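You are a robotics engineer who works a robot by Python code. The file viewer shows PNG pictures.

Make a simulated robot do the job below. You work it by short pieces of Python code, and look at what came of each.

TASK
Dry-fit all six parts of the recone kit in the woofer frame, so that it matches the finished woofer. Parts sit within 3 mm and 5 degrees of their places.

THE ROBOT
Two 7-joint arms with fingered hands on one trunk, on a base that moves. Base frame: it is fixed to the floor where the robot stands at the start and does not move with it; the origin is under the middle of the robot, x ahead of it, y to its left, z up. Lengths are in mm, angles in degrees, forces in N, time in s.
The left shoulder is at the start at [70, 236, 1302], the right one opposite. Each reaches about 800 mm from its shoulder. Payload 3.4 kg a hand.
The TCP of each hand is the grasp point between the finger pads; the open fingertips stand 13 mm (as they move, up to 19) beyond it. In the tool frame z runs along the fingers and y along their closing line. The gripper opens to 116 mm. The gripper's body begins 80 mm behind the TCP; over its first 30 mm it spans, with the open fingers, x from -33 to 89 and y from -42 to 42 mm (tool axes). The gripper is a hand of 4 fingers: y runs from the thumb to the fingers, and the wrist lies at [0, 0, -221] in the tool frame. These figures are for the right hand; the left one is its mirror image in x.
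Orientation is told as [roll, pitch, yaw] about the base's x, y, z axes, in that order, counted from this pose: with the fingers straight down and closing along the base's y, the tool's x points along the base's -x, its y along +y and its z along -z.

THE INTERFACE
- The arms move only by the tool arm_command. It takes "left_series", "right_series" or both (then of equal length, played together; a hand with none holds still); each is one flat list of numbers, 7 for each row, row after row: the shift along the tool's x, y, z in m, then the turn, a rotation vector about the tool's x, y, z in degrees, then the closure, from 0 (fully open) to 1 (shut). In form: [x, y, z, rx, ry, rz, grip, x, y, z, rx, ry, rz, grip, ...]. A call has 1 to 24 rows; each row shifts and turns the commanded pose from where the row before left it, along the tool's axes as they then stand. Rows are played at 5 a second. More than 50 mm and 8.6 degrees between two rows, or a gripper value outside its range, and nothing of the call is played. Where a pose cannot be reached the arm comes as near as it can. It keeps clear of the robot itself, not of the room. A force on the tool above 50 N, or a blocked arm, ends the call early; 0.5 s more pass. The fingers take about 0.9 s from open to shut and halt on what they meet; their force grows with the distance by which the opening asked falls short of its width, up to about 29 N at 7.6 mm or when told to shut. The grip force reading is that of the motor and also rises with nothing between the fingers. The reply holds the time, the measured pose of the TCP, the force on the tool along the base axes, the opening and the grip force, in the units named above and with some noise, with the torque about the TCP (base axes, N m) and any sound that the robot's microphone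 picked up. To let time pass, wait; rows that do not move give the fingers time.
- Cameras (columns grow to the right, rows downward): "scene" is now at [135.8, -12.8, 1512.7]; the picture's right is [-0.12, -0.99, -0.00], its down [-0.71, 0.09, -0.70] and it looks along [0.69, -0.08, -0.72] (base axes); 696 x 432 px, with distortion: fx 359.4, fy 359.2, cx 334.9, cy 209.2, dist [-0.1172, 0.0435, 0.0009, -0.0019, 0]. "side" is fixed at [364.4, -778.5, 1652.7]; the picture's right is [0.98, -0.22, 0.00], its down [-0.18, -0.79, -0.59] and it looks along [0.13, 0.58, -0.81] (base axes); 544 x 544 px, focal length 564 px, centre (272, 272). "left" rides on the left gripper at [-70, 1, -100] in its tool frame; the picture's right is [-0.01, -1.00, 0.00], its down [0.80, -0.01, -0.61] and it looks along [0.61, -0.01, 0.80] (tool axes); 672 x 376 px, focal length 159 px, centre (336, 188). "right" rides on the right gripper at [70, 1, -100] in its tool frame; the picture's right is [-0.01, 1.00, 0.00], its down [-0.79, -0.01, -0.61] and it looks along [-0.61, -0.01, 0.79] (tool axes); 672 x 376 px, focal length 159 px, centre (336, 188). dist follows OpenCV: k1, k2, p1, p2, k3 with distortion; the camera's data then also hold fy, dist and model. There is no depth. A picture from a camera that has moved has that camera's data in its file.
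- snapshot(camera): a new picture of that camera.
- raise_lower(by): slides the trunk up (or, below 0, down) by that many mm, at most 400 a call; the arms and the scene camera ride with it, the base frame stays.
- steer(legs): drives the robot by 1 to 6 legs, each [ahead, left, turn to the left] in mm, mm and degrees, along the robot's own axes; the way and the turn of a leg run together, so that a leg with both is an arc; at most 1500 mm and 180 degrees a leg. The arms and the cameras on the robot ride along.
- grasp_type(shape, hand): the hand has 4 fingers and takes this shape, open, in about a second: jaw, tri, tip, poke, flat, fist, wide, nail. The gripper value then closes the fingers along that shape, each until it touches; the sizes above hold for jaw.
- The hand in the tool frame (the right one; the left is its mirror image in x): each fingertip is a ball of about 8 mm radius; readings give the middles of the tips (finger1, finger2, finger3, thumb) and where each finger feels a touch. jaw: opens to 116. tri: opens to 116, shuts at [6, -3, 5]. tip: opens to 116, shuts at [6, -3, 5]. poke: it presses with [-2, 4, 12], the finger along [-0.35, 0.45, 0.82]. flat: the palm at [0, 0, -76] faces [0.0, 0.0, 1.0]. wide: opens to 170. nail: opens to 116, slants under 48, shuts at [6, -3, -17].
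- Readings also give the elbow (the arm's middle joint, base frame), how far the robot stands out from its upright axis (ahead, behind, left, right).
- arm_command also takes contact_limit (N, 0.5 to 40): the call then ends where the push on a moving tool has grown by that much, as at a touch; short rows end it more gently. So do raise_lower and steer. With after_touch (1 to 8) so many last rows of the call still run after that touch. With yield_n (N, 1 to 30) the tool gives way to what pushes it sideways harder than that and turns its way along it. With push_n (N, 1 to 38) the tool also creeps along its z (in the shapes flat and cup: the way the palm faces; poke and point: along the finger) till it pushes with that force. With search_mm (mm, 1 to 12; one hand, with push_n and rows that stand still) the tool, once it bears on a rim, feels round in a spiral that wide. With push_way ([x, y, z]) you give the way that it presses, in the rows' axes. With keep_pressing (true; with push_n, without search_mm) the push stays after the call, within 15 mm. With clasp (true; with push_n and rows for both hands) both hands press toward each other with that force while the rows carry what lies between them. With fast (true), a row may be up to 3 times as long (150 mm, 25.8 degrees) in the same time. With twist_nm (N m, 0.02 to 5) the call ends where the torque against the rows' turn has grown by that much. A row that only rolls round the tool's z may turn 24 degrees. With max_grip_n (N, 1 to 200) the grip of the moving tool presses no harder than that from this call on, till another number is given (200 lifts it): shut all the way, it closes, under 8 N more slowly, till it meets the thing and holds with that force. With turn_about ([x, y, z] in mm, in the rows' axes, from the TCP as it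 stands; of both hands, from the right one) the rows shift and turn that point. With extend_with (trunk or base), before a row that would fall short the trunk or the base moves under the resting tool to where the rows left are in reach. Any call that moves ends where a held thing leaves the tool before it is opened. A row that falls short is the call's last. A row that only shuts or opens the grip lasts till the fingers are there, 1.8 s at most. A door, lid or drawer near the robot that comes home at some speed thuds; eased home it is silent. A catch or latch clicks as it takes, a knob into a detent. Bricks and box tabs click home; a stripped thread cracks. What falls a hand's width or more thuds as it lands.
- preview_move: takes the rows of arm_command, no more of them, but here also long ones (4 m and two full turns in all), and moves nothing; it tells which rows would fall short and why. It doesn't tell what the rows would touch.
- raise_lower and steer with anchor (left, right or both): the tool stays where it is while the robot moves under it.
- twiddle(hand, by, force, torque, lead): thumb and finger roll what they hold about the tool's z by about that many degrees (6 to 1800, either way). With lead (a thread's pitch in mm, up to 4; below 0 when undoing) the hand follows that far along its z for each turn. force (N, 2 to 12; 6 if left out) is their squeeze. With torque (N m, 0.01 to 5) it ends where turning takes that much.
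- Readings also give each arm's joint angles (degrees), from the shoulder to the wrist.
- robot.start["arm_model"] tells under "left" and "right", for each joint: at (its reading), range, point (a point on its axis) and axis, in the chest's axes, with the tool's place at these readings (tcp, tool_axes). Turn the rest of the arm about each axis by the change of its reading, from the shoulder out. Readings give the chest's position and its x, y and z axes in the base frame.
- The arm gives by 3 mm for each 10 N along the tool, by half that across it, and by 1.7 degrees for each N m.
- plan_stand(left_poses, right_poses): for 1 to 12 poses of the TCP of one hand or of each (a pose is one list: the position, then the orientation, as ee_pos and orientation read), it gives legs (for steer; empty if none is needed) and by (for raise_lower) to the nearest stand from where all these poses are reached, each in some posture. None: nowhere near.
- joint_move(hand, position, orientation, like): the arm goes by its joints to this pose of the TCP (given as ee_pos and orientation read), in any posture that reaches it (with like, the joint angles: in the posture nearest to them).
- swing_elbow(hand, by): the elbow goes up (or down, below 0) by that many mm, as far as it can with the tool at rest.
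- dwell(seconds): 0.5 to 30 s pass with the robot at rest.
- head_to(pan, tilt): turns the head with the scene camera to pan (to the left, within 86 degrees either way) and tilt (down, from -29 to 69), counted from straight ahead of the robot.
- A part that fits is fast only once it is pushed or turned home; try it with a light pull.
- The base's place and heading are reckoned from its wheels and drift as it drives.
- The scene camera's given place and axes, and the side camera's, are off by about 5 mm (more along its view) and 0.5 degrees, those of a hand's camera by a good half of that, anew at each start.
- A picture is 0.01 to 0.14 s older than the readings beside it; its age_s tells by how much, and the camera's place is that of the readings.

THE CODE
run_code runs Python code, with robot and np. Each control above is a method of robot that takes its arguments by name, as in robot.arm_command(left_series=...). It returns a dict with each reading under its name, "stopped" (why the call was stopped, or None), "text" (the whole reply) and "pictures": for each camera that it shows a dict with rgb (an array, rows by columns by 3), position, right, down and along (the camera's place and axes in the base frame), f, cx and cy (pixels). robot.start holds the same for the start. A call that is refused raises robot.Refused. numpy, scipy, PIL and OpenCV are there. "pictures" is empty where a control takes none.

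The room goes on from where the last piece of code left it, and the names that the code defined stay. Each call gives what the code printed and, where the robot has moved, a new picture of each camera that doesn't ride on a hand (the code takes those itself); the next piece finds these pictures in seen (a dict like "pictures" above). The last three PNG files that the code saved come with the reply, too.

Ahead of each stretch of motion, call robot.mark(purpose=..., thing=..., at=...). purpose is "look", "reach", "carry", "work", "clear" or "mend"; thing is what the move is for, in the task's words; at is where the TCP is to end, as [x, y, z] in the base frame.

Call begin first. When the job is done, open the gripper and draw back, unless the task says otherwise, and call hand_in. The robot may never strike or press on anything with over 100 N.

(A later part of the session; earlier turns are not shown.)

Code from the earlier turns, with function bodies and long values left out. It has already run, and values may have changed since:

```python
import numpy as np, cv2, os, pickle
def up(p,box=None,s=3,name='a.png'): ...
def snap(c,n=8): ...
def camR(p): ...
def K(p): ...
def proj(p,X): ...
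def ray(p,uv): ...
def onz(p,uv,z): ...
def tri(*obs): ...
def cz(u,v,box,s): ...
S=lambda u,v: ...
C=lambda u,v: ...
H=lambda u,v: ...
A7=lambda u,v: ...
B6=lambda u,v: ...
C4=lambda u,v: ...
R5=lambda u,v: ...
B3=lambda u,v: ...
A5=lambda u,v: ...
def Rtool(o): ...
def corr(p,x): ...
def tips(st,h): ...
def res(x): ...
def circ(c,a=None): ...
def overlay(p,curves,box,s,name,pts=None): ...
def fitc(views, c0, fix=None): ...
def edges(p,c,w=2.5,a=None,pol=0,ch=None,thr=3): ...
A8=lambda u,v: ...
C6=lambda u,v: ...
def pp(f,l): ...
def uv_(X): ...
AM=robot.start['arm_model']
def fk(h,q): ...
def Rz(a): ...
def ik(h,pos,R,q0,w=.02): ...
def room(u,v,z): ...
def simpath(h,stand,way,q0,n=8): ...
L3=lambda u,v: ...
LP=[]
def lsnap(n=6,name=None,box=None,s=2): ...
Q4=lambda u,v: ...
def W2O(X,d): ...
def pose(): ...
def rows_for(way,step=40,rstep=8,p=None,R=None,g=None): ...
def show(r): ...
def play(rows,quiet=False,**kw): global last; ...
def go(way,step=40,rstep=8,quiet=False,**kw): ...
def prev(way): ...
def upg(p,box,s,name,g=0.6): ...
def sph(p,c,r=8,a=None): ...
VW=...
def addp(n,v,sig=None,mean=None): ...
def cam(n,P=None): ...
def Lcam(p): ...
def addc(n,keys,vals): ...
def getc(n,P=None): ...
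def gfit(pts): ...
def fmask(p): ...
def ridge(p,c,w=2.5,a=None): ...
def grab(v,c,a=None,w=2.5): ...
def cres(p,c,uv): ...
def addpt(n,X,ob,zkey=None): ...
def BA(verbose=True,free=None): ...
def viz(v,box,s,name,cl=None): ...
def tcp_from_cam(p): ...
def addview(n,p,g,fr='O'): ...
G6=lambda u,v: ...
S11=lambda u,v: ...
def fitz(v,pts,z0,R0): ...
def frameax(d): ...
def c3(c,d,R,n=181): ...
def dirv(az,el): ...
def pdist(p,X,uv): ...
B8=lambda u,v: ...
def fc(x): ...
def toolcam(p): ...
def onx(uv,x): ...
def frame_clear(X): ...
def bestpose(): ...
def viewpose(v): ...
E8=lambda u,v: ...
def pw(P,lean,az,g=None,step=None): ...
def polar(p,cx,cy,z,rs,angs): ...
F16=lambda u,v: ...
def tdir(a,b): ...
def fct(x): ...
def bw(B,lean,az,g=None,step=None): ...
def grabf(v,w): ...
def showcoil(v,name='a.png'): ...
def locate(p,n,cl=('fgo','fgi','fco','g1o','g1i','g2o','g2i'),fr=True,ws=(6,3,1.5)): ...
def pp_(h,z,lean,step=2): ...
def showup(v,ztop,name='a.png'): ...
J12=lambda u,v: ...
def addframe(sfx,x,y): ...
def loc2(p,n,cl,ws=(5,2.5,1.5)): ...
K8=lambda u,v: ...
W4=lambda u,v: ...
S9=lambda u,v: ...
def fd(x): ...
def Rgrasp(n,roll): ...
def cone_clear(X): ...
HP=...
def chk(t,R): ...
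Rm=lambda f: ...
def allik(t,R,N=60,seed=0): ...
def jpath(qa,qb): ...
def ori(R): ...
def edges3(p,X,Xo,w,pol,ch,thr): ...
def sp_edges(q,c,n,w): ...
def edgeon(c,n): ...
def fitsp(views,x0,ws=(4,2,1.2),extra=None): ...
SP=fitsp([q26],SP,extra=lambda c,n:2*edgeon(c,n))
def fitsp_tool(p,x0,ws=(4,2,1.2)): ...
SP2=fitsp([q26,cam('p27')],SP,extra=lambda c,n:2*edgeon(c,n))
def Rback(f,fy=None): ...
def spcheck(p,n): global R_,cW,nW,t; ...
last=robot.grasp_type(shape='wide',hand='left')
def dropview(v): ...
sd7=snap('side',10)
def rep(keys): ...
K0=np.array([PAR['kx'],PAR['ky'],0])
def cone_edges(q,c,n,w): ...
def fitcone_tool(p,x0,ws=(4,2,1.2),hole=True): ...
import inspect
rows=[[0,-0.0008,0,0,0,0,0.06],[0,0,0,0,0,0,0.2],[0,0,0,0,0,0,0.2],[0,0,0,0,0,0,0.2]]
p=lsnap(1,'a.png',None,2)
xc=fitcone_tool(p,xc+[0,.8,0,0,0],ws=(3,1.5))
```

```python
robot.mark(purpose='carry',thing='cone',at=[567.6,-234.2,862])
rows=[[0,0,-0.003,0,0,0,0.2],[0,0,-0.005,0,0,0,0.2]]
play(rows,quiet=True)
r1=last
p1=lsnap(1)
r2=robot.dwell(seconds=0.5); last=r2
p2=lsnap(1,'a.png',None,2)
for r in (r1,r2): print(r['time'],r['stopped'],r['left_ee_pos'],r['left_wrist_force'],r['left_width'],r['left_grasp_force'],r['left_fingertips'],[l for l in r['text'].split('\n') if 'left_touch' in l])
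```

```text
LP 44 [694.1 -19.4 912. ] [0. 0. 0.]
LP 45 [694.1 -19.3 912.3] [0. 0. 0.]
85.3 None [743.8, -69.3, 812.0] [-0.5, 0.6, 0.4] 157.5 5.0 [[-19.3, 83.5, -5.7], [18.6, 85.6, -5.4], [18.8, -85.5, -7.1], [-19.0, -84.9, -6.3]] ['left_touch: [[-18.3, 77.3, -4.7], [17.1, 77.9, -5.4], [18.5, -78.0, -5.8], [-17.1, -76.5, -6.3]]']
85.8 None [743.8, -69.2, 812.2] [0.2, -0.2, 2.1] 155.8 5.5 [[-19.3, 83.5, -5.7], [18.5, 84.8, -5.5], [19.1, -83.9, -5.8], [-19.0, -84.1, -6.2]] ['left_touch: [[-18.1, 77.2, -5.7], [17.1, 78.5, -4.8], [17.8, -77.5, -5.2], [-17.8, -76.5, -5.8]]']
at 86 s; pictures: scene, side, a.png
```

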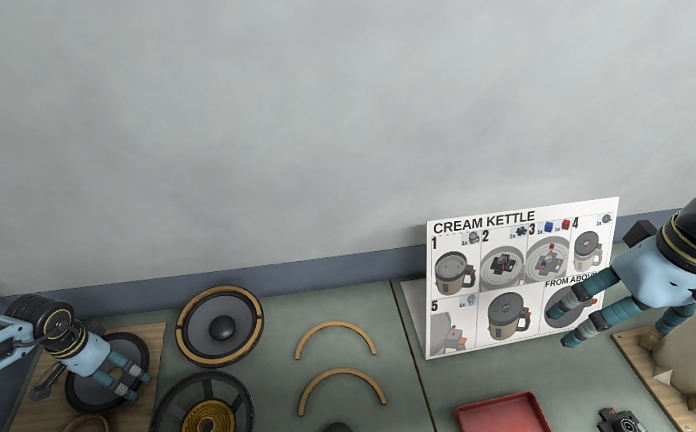

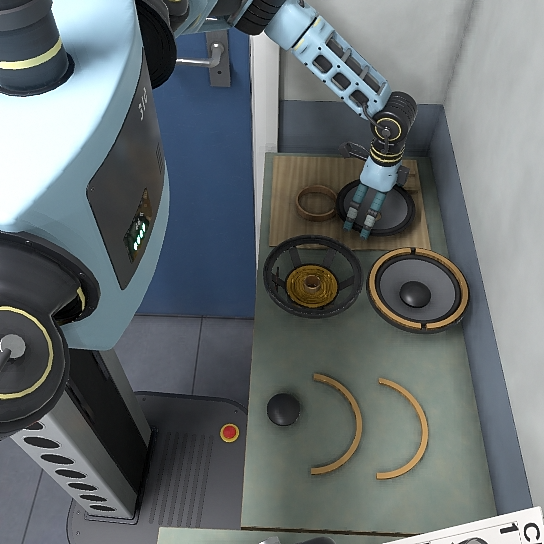

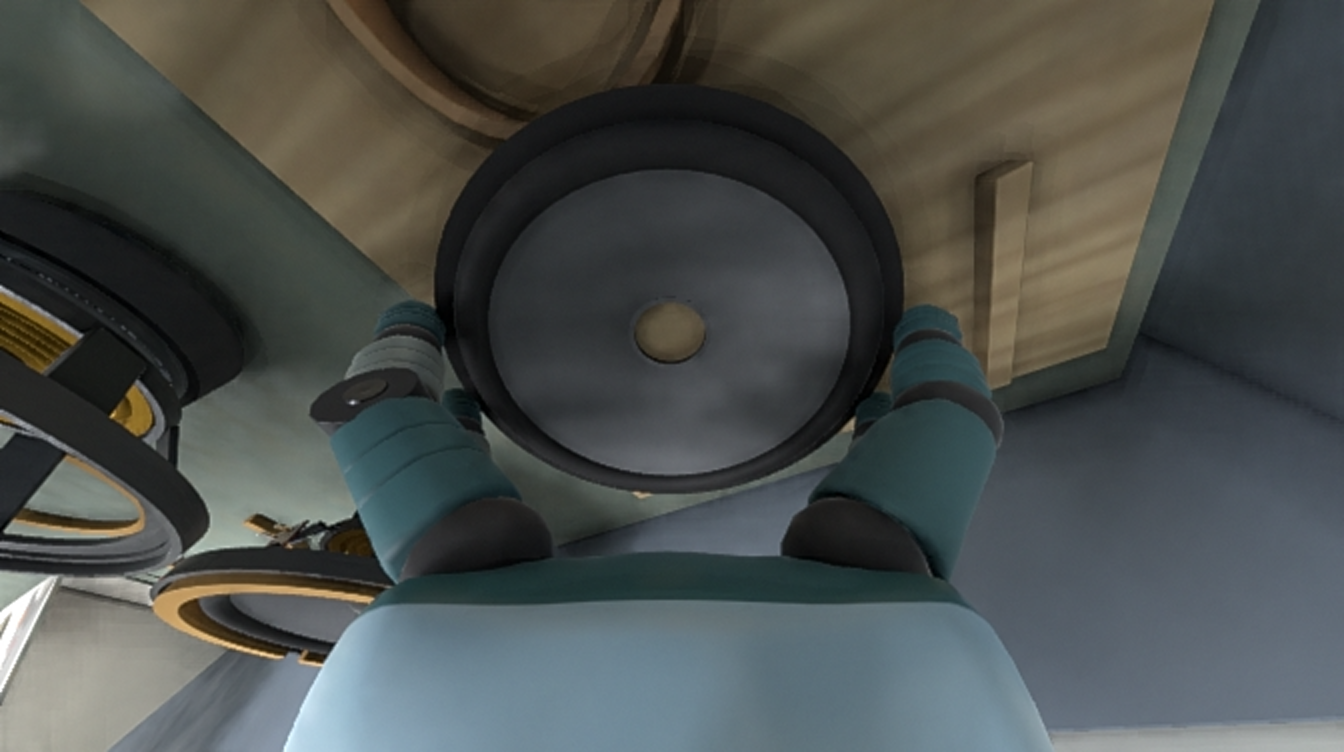

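```python
for p in (p1,p2): xc=fitcone_tool(p,[0,0,-6,0,0],ws=(4,2,1.2))
p=lsnap(4)
xc=fitcone_tool(p,xc,ws=(3,1.5))
upg(p,(140,130,260,230),8,'a.png',0.6)
upg(p,(410,130,530,230),8,'b.png',0.6)
s=snap('side',6); upg(s,(325,165,425,255),10,'c.png',0.7)
r=robot.snapshot(camera='left'); print(r['text'][:1200])
```

```text
cone in tool [ 1.15 -0.4  -5.73 -0.05 -0.2 ] 0.1 72 24
cone in tool [ 1.14 -0.4  -5.31 -0.08  0.06] 0.11 72 24
LP 46 [694.1 -19.3 912.3] [0. 0. 0.]
cone in tool [ 1.15 -0.33 -5.41 -0.23  0.01] 0.1 72 24
taken
at 86 s; pictures: a.png, b.png, c.png
```

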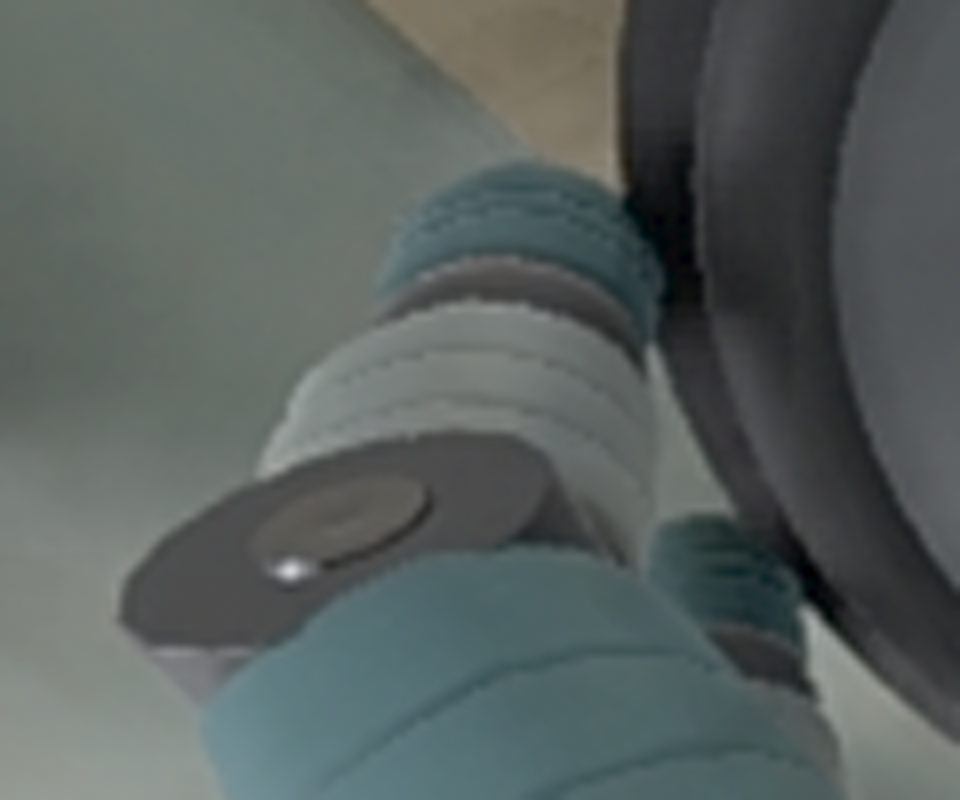

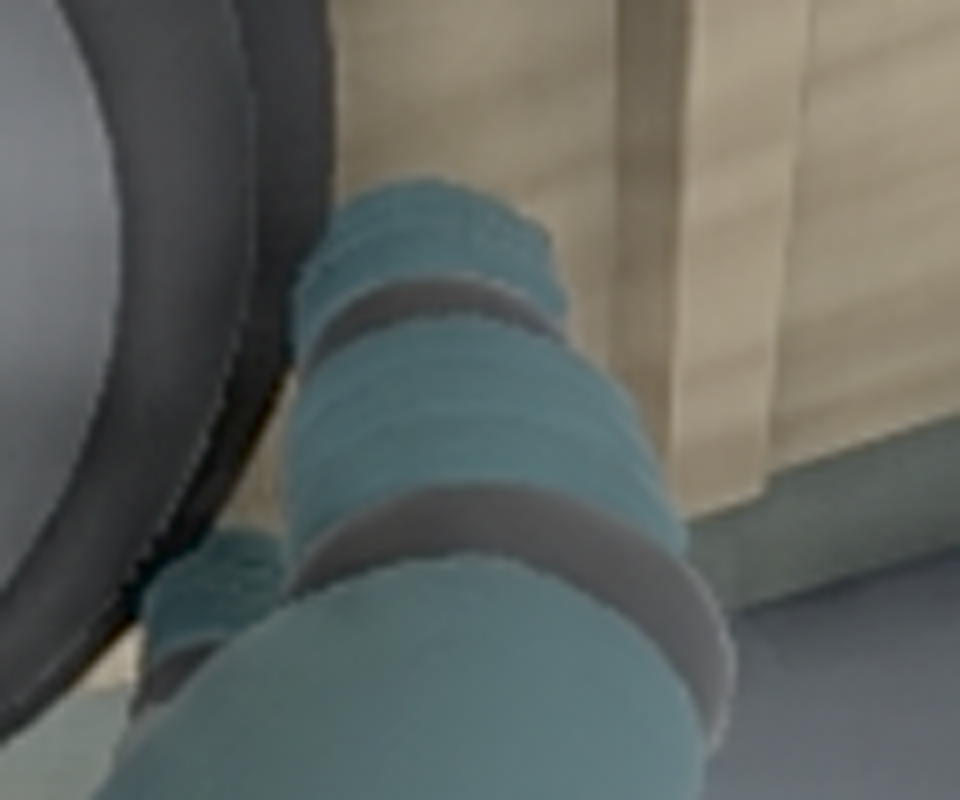

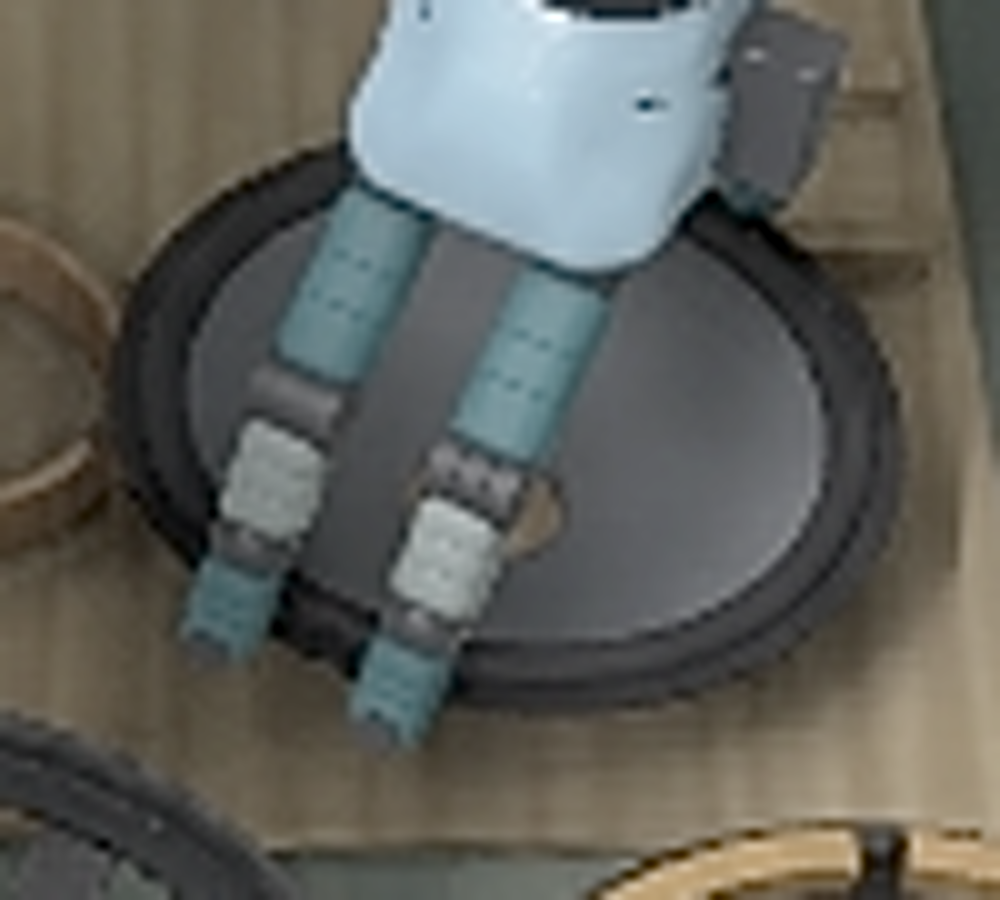

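```python
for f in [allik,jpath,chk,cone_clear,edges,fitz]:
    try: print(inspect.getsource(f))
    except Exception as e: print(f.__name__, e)
print(SP,SP2); print(HP.shape); print(list(VW))
for i,p in enumerate(LP): print(i,p['tcp'],p['ori'])
print(AM['left'])
upg(sd7,(255,140,445,260),7,'a.png',0.8)
```

```text
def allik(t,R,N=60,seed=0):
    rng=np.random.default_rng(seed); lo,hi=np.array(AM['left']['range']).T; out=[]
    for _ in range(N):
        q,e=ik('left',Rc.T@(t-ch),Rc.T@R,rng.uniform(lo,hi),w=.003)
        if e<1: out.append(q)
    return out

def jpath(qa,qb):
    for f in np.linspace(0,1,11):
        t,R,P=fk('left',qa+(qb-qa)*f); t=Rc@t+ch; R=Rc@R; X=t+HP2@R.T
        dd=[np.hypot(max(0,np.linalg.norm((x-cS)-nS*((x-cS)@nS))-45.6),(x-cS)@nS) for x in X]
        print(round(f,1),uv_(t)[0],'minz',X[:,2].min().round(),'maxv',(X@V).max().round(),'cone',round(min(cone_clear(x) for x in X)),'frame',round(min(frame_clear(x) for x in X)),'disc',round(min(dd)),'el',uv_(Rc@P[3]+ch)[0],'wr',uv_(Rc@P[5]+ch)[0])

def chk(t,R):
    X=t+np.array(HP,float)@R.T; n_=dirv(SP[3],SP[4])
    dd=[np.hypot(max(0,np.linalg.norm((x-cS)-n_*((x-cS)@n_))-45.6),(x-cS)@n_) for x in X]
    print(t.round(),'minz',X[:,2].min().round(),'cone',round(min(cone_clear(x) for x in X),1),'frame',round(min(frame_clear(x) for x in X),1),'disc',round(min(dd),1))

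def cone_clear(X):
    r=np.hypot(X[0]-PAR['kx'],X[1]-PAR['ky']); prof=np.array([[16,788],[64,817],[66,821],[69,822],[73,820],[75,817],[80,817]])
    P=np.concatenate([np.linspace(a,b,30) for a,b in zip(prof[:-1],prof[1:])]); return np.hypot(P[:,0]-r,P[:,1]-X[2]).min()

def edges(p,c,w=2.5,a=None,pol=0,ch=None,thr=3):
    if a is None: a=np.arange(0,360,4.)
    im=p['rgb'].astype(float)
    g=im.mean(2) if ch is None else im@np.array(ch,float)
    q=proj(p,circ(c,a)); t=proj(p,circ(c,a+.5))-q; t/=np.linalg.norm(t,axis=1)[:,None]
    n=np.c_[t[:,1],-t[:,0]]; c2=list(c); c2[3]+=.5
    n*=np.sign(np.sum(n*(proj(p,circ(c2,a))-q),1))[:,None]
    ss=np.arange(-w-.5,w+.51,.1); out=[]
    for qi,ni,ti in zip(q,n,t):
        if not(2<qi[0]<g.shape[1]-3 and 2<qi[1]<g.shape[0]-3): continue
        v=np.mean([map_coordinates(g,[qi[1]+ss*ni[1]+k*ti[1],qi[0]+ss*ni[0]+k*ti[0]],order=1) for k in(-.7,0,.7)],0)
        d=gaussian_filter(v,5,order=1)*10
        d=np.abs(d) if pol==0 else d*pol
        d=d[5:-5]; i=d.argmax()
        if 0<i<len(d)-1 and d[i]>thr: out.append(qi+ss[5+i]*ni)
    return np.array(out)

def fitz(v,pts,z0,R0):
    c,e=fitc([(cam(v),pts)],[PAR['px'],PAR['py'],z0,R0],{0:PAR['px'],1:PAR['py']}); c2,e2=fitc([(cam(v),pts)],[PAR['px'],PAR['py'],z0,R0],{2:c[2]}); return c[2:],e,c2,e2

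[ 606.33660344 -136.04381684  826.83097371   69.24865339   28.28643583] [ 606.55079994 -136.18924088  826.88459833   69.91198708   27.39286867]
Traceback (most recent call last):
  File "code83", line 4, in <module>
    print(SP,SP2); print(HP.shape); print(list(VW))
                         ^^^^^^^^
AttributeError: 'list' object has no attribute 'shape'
at 86 s; pictures: none, as the robot has not moved
```

```python
print(list(VW))
for i,p in enumerate(LP): print(i,p['tcp'],p['ori'])
print(AM['left'])
upg(sd7,(255,140,445,260),7,'a.png',0.8)
up(LP[37],None,2,'b.png')
```

```text
['p37', 'p36', 'p31', 'p27', 'p26', 'p25', 'p20', 'p19', 'p13', 'sd', 'sc0', 'L0', 'R0', 'sc1', 'sc2', 'p0', 'p1', 'p2', 'p3', 'p6', 'p8', 'p7', 'p12', 'sd5']
0 [ 642.9 -527.3 1050.2] [  0.1   0.1 -17.8]
1 [ 640.9 -214.1  945.5] [ -0.1  -0.1 -51.9]
2 [740.9  45.4 868.7] [  0.1  -0.1 -85.1]
3 [741.7  48.2 815.1] [  0.2   0.  -85.1]
4 [742.   47.8 815.1] [ -0.2   0.3 -84.9]
5 [ 568.  -237.4  899.6] [  0.1  -0.1 -45.3]
6 [ 568.  -237.4  899.6] [  0.1  -0.1 -45.3]
7 [ 568.  -237.2  899.6] [  0.1  -0.1 -45.3]
8 [ 589.8 -244.9  880.5] [  0.    0.1 -46.2]
9 [ 584.8 -243.9  843.4] [ -0.1  23.8 -47. ]
10 [ 584.7 -243.2  842.9] [ -0.1  23.8 -47. ]
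11 [ 584.7 -243.2  842.9] [ -0.1  23.8 -47. ]
12 [ 577.3 -223.7  891.7] [  0.3  12.  -46.6]
13 [ 563.2 -225.9  841.8] [ -0.4 -24.  -59.8]
14 [ 566.  -229.4  834.5] [ -0.1 -24.3 -59.8]
15 [ 564.4 -229.2  830. ] [  0.4 -23.9 -60. ]
16 [ 562.2 -223.4  829.6] [  0.1 -19.4 -60. ]
17 [ 560.1 -221.4  828.1] [  0.  -10.5 -60.2]
18 [ 561.  -223.3  832.9] [ -0.1   4.9 -59.9]
19 [ 564.9 -212.   891.4] [  0.1   0.1 -59.9]
20 [637.2  83.1 834.6] [  0.1   0.1 -74.9]
21 [633.8  83.5 798.2] [  0.1   0.1 -74.9]
22 [633.2  82.8 799.3] [  0.2   0.  -74.9]
23 [633.6  83.3 815.8] [  0.1   0.  -74.9]
24 [ 583.1 -164.4  889.5] [ -0.2   0.  -51. ]
25 [ 583.1 -164.4  889.5] [ -0.2   0.  -51. ]
26 [ 617.4 -110.2  945.4] [  22.8  -61.2 -136.3]
27 [ 612.7 -116.6  840.6] [  21.3  -59.5 -134.9]
28 [ 607.4 -135.7  827.8] [  22.6  -60.3 -135.1]
29 [ 605.9 -133.8  829.3] [  22.6  -60.3 -135.1]
30 [ 609.6 -125.9  888.9] [  16.2  -53.7 -142.4]
31 [ 570.2 -233.3  850.6] [ 3.000e-01 -1.000e-01  1.351e+02]
32 [ 567.4 -232.   842.6] [ -0.4   0.  135.1]
33 [ 568.4 -233.   840.6] [  3.4   4.9 135.3]
34 [ 567.7 -233.6  838.2] [  3.    4.7 135.3]
35 [ 566.9 -232.7  838.2] [  3.4   5.  135.3]
36 [ 572.2 -228.2  893.3] [ -0.2  -0.2 135.1]
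37 [747.4 -68.4 849.7] [-1.00e-01  1.00e-01  1.35e+02]
38 [742.3 -69.8 808.3] [-1.00e-01  1.00e-01  1.35e+02]
39 [742.3 -69.8 808.3] [-1.00e-01  1.00e-01  1.35e+02]
40 [741.7 -68.9 806. ] [  0.2   0.3 135. ]
41 [742.8 -70.6 810.9] [  0.3   0.2 135.1]
42 [742.3 -70.5 804.6] [3.000e-01 1.000e-01 1.349e+02]
43 [743.3 -69.7 805.1] [3.00e-01 1.00e-01 1.35e+02]
44 [743.8 -69.3 812. ] [3.000e-01 1.000e-01 1.349e+02]
45 [743.8 -69.2 812.2] [3.00e-01 1.00e-01 1.35e+02]
46 [743.8 -69.2 812.2] [3.00e-01 1.00e-01 1.35e+02]
{'at': [66.15, -1.74, -64.51, 73.91, -121.42, 106.01, -24.36], 'range': [[-66.0, 170.0], [-23.0, 147.0], [-147.0, 147.0], [2.0, 144.0], [-164.0, 164.0], [-115.0, 115.0], [-172.0, 172.0]], 'point': [[67.3, 171.4, -0.1], [67.3, 238.3, -0.2], [142.4, 235.7, -33.2], [321.8, 203.9, -98.5], [384.3, 125.3, -85.7], [465.9, -55.3, -28.1], [466.1, -55.4, -83.1]], 'axis': [[0.0, -1.0, 0.0017], [0.4024, 0.0015, 0.9155], [-0.915, 0.0311, 0.4021], [-0.3752, -0.4315, -0.8204], [-0.3958, 0.8749, -0.2792], [0.9109, 0.4126, 0.0018], [-0.003, 0.0024, 1.0]], 'slides': [False, False, False, False, False, False, False], 'tcp': [466.6, -55.8, -249.5], 'tool_axes': [[-1.0, -0.0001, -0.003], [-0.0001, 1.0, -0.0024], [0.003, -0.0024, -1.0]]}
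at 86 s; pictures: a.png, b.png
```

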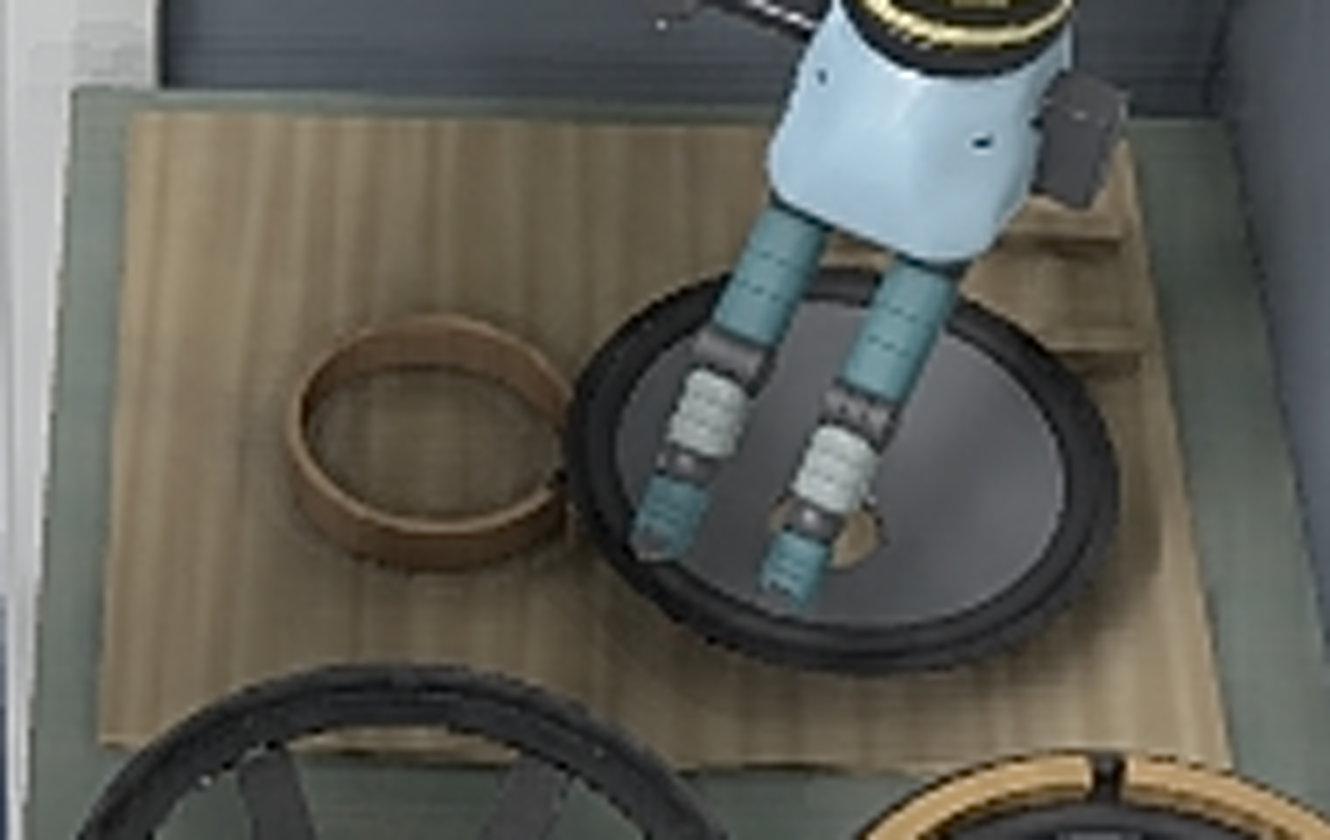

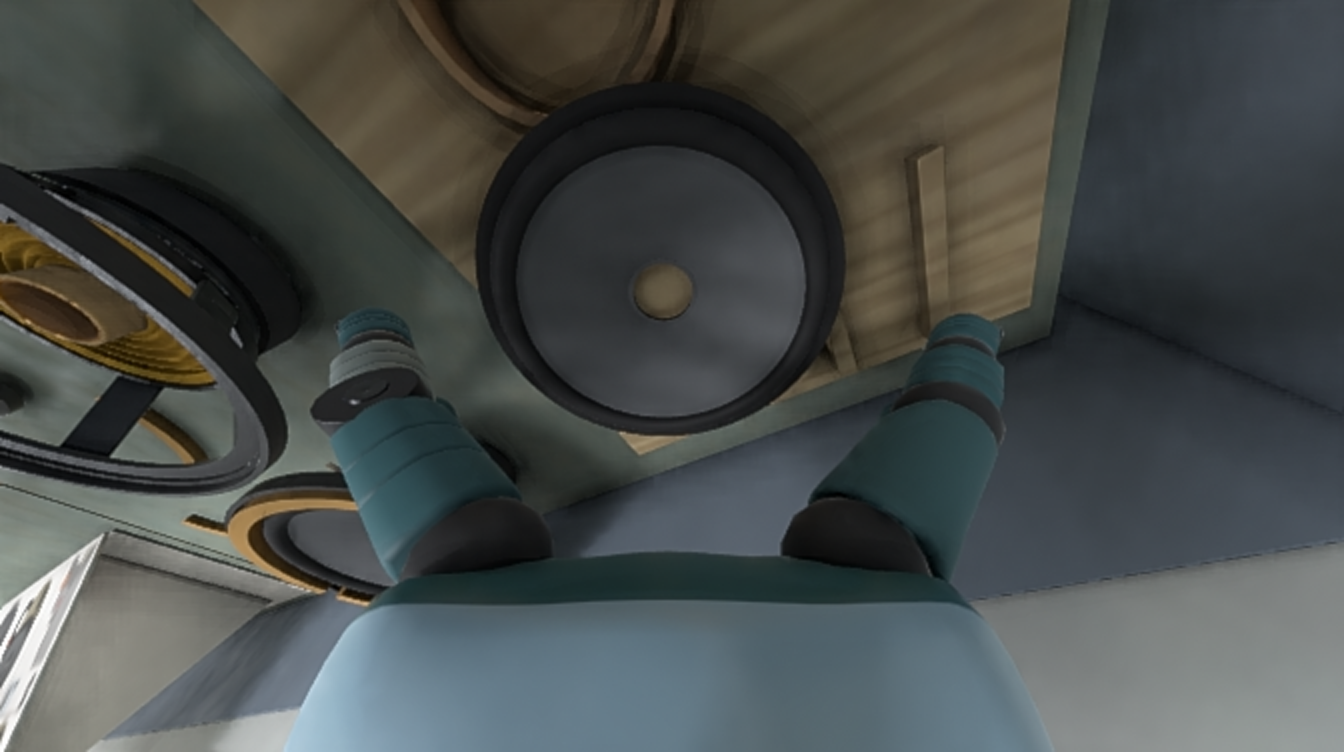

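```python
SDc=dict(cam('sd5')); SDc['rgb']=sd7['rgb']
def px(pts,box,s): return (np.array(pts,float)+.5)/s-.5+np.array(box[:2])
box=(255,140,445,260)
topo=px([(287,425),(300,380),(340,340),(435,313),(500,327),(555,368),(305,480),(350,513),(430,533),(500,523),(550,492)],box,7)
bot=px([(292,490),(330,540),(380,565),(430,572),(500,562),(555,525)],box,7)
cb,e=fitc([(SDc,bot)],[630,-40,786,42],{2:786}); print(cb,e)
ct,e=fitc([(SDc,topo)],[cb[0],cb[1],800,cb[3]],{0:cb[0],1:cb[1]}); print(ct,e)
q37=cam('p37')
t37=px([(398,0),(420,45),(460,92),(500,117),(520,125)],(0,0),2)
ct2,e=fitc([(SDc,topo),(q37,t37)],ct,{}); print(ct2,e)
overlay(q37,[circ(ct2),circ([ct2[0],ct2[1],786,ct2[3]])],(150,0,520,200),3,'a.png')
print('bar',onz(q37,px([(910,157),(940,147),(950,310),(925,320)],(0,0),2),794))
print(K0,np.degrees(np.arctan2(ct2[1]-K0[1],ct2[0]-K0[0])),np.hypot(*(ct2[:2]-K0[:2])))
up(LP[30],None,2,'b.png'); up(LP[27],None,2,'c.png')
```

```text
[638.2 -18.  786.   42.8] 0.09
[638.2 -18.  804.3  43.6] 0.4
[638.  -18.6 804.8  43.5] 0.81
bar [[772.3273632   44.65301397 794.        ]
 [777.33469196  54.47741446 794.        ]
 [857.29164032  34.7565465  794.        ]
 [854.13315964  23.05886049 794.        ]]
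[743.71325902 -69.34883454   0.        ] 154.3561441096919 117.26353798474622
at 86 s; pictures: a.png, b.png, c.png
```

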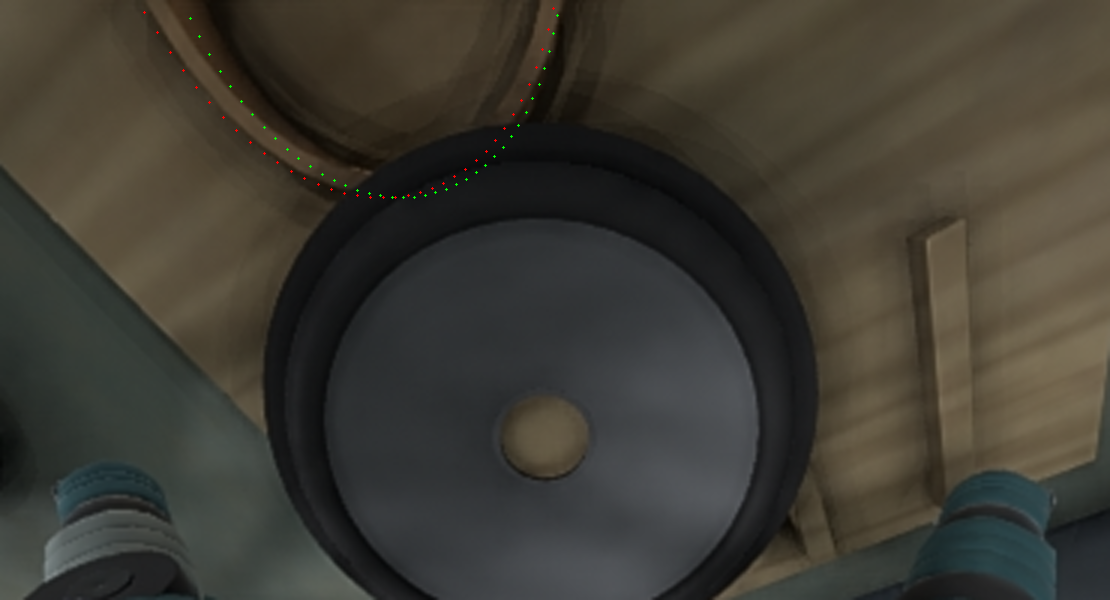

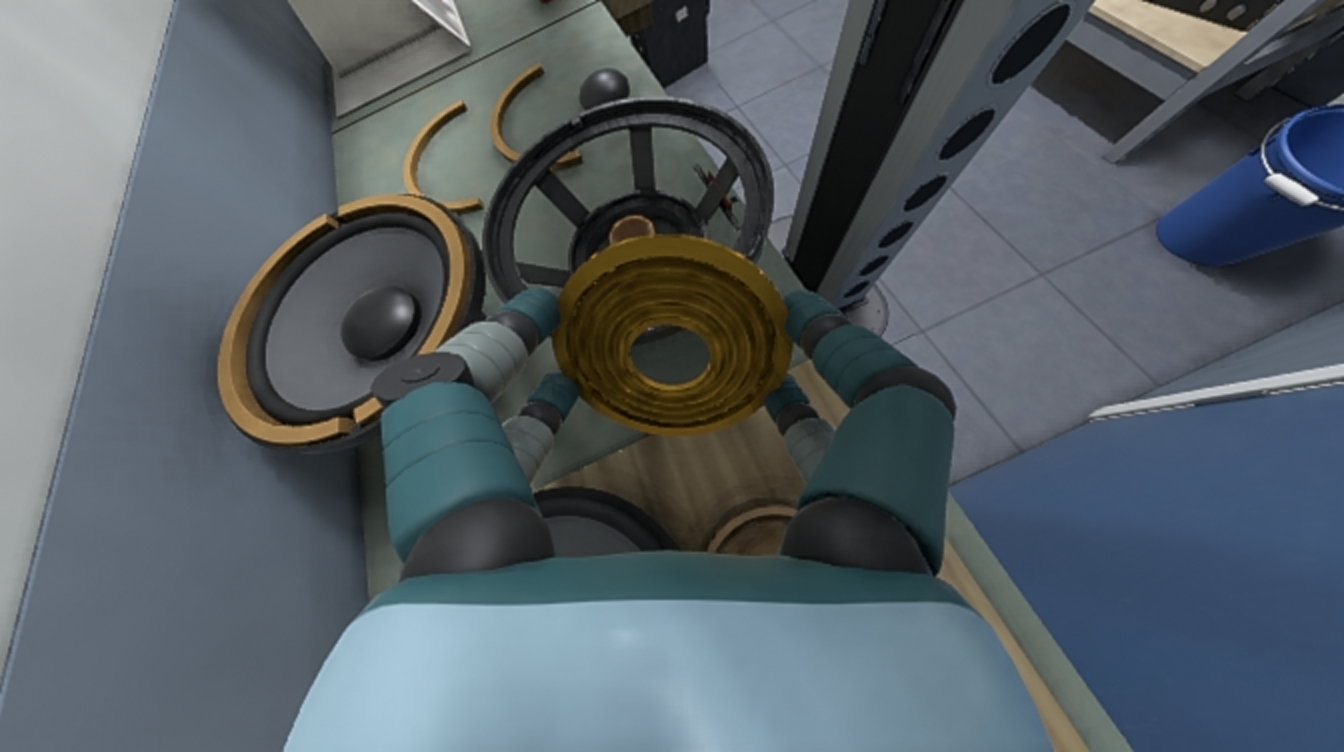

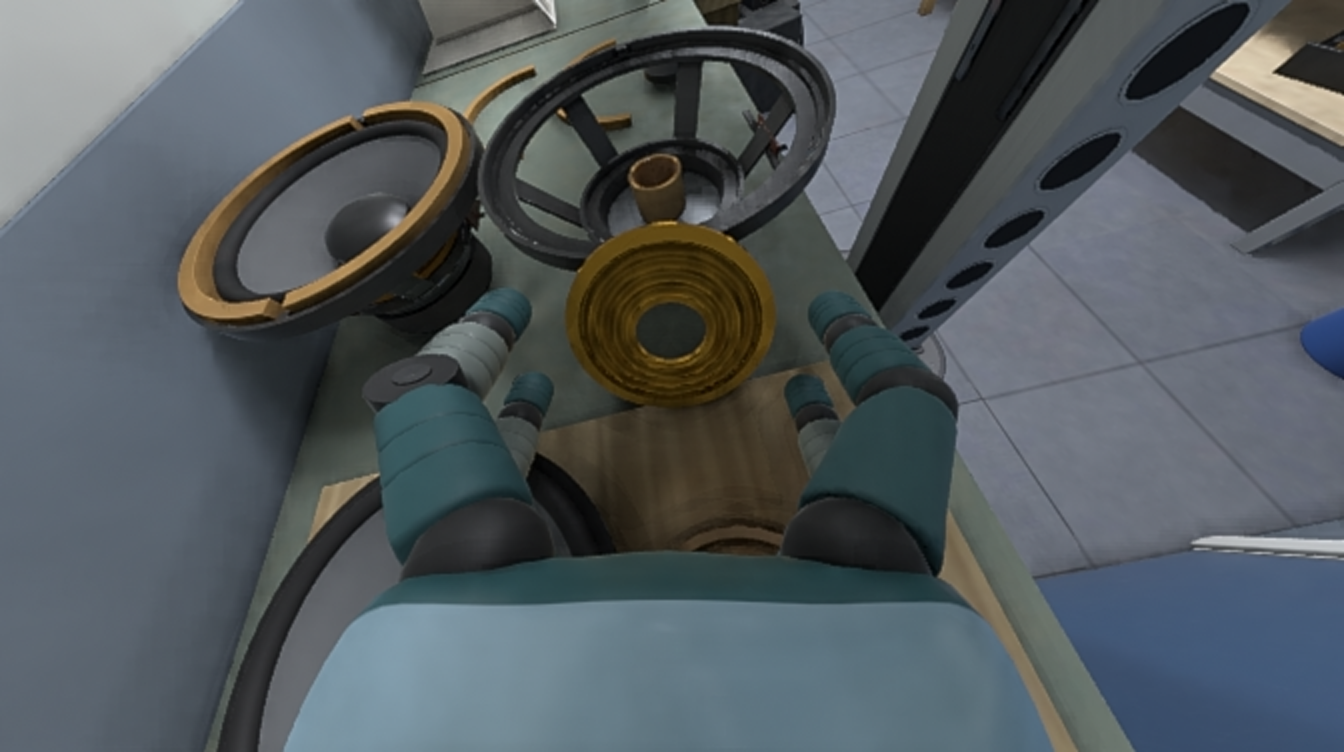

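```python
robot.mark(purpose='carry',thing='cone',at=[567.6,-234.2,862])
rows=[[0,0,-0.002,0,0,0,0.2],[0,0,-0.004,0,0,0,0.2]]
play(rows,quiet=True,max_grip_n=3)
r1=last
p1=lsnap(1,'a.png',None,2)
for r in (r1,): print(r['time'],r['stopped'],r['left_ee_pos'],r['left_wrist_force'],r['left_width'],r['left_grasp_force'],r['left_fingertips'],[l for l in r['text'].split('\n') if 'left_touch' in l])
```

```text
LP 47 [694.5 -18.6 919.3] [0. 0. 0.]
87.1 stopped in row 2 (left hand): the held thing left the tool; the commanded pose is now the measured one [744.0, -67.3, 817.9] [0.2, 0.3, 1.0] 142.2 3.2 [[-18.5, 79.1, -2.7], [19.4, 80.5, -4.3], [19.2, -79.4, -3.6], [-18.9, -79.5, -4.2]] ['left_touch: [[-17.2, 73.6, 1.5], [17.9, 75.7, 1.5], [17.3, -73.3, -2.6], [-17.1, -71.3, -2.9]]']
at 87 s; pictures: scene, side, a.png
```

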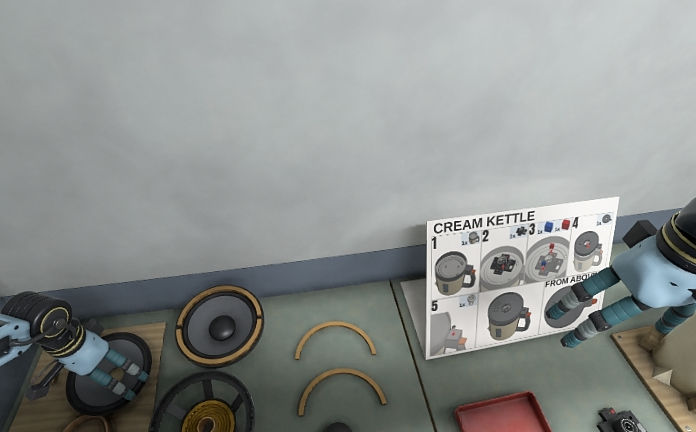

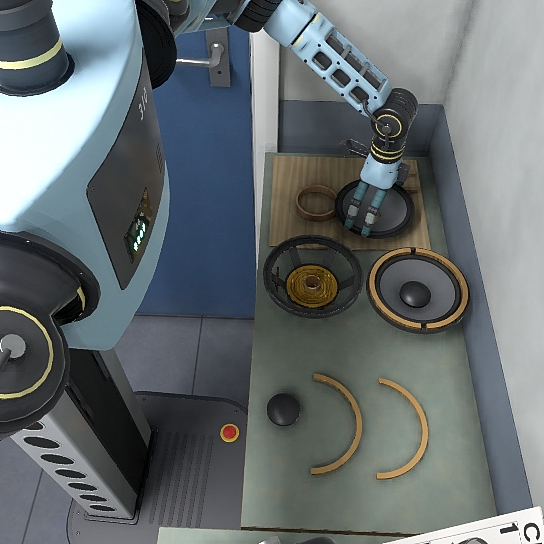

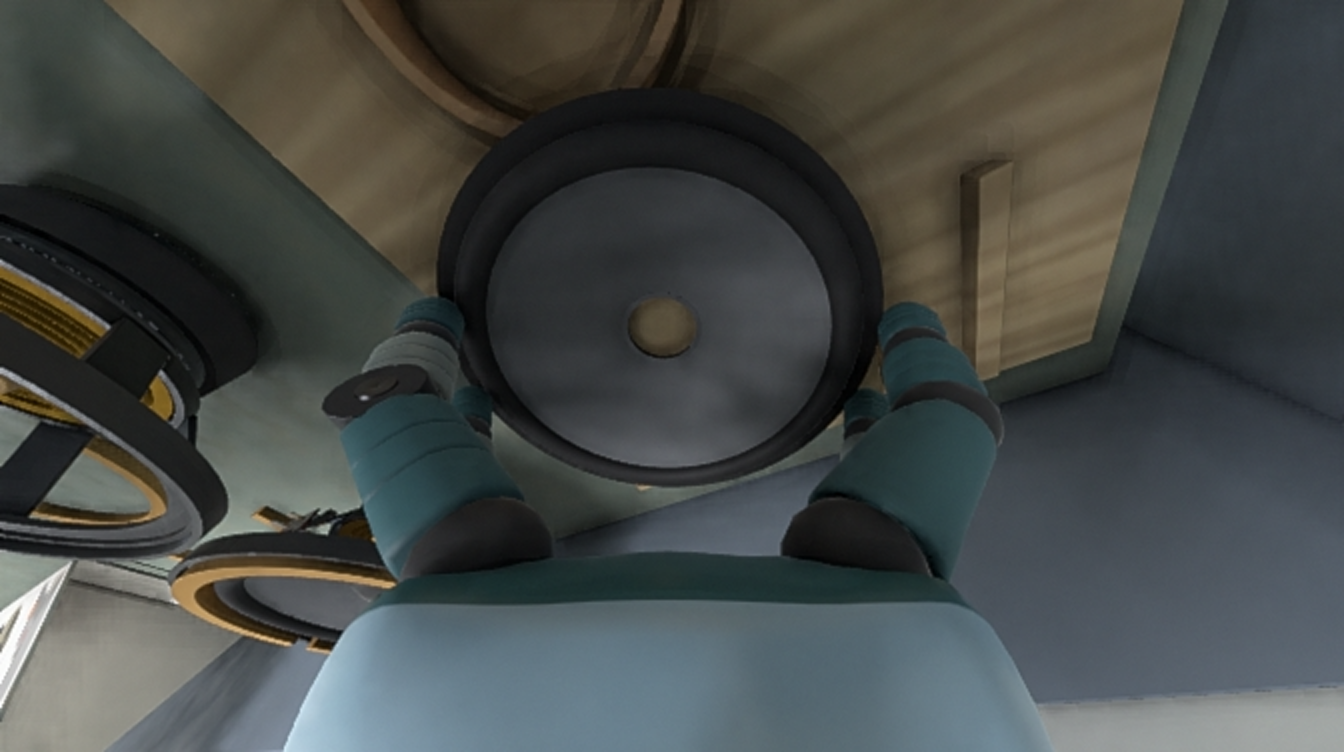

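```python
p=lsnap(3)
xc=fitcone_tool(p,[0,3,-1,0,0],ws=(5,2.5,1.2))
print(last['text'][:600])
```

```text
LP 48 [694.5 -18.6 919.3] [0. 0. 0.]
cone in tool [ 1.3   4.62  0.36  0.63 -2.81] 0.09 72 24
time: 87.1
left_ee_pos: [744.0, -67.3, 817.9]
left_orientation: [0.3, 0.1, 135.0]
left_wrist_force: [0.2, 0.3, 1.0]
left_wrist_torque: [-0.01, 0.01, 0.0]
left_width: 142.2
left_grasp_force: 3.2
left_shape: wide
left_fingertips: [[-18.5, 79.1, -2.7], [19.4, 80.5, -4.3], [19.2, -79.4, -3.6], [-18.9, -79.5, -4.2]]
left_touch: [[-17.2, 73.6, 1.5], [17.9, 75.7, 1.5], [17.3, -73.3, -2.6], [-17.1, -71.3, -2.9]]
left_joint angles: [45.4, 64.4, -79.5, 81.7, -105.3, 57.7, 82.6]
left_elbow: [526.2, 69.7, 1208.1]
right_ee_pos: [383.8, -770.6, 1122.2]
right_orientation: [0.0, 0.0, -17.7]
right_wrist_force:
at 87 s; pictures: none, as the robot has not moved
```

```python
for i in (9,13,14,19,21,22): print(i,LP[i]['tips'].tolist())
upg(LP[14],(160,110,510,310),4,'a.png',0.7)
upg(LP[19],(160,110,510,310),4,'b.png',0.7)
upg(LP[22],(160,110,510,310),4,'c.png',0.7)
```

```text
9 [[-19.1, 28.8, 3.9], [19.4, 28.8, 4.2], [19.0, -29.2, 4.8], [-18.8, -29.3, 4.7]]
13 [[-18.8, 19.9, 4.6], [19.3, 4.7, 4.2], [18.6, -5.5, 4.2], [-18.5, -20.5, 4.9]]
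14 [[-18.8, 19.9, 4.6], [19.3, 4.7, 4.2], [18.6, -5.5, 4.2], [-18.5, -20.5, 4.9]]
19 [[-19.7, 30.5, 4.5], [18.8, 29.8, 4.0], [18.4, -30.9, 5.0], [-18.4, -31.4, 3.4]]
21 [[-19.2, 55.9, 4.0], [18.9, 56.1, 4.7], [18.5, -56.4, 4.8], [-19.3, -55.4, 5.1]]
22 [[-18.8, 39.2, 5.3], [18.4, 39.2, 4.1], [19.0, -38.7, 5.1], [-18.5, -39.3, 4.7]]
at 87 s; pictures: a.png, b.png, c.png
```

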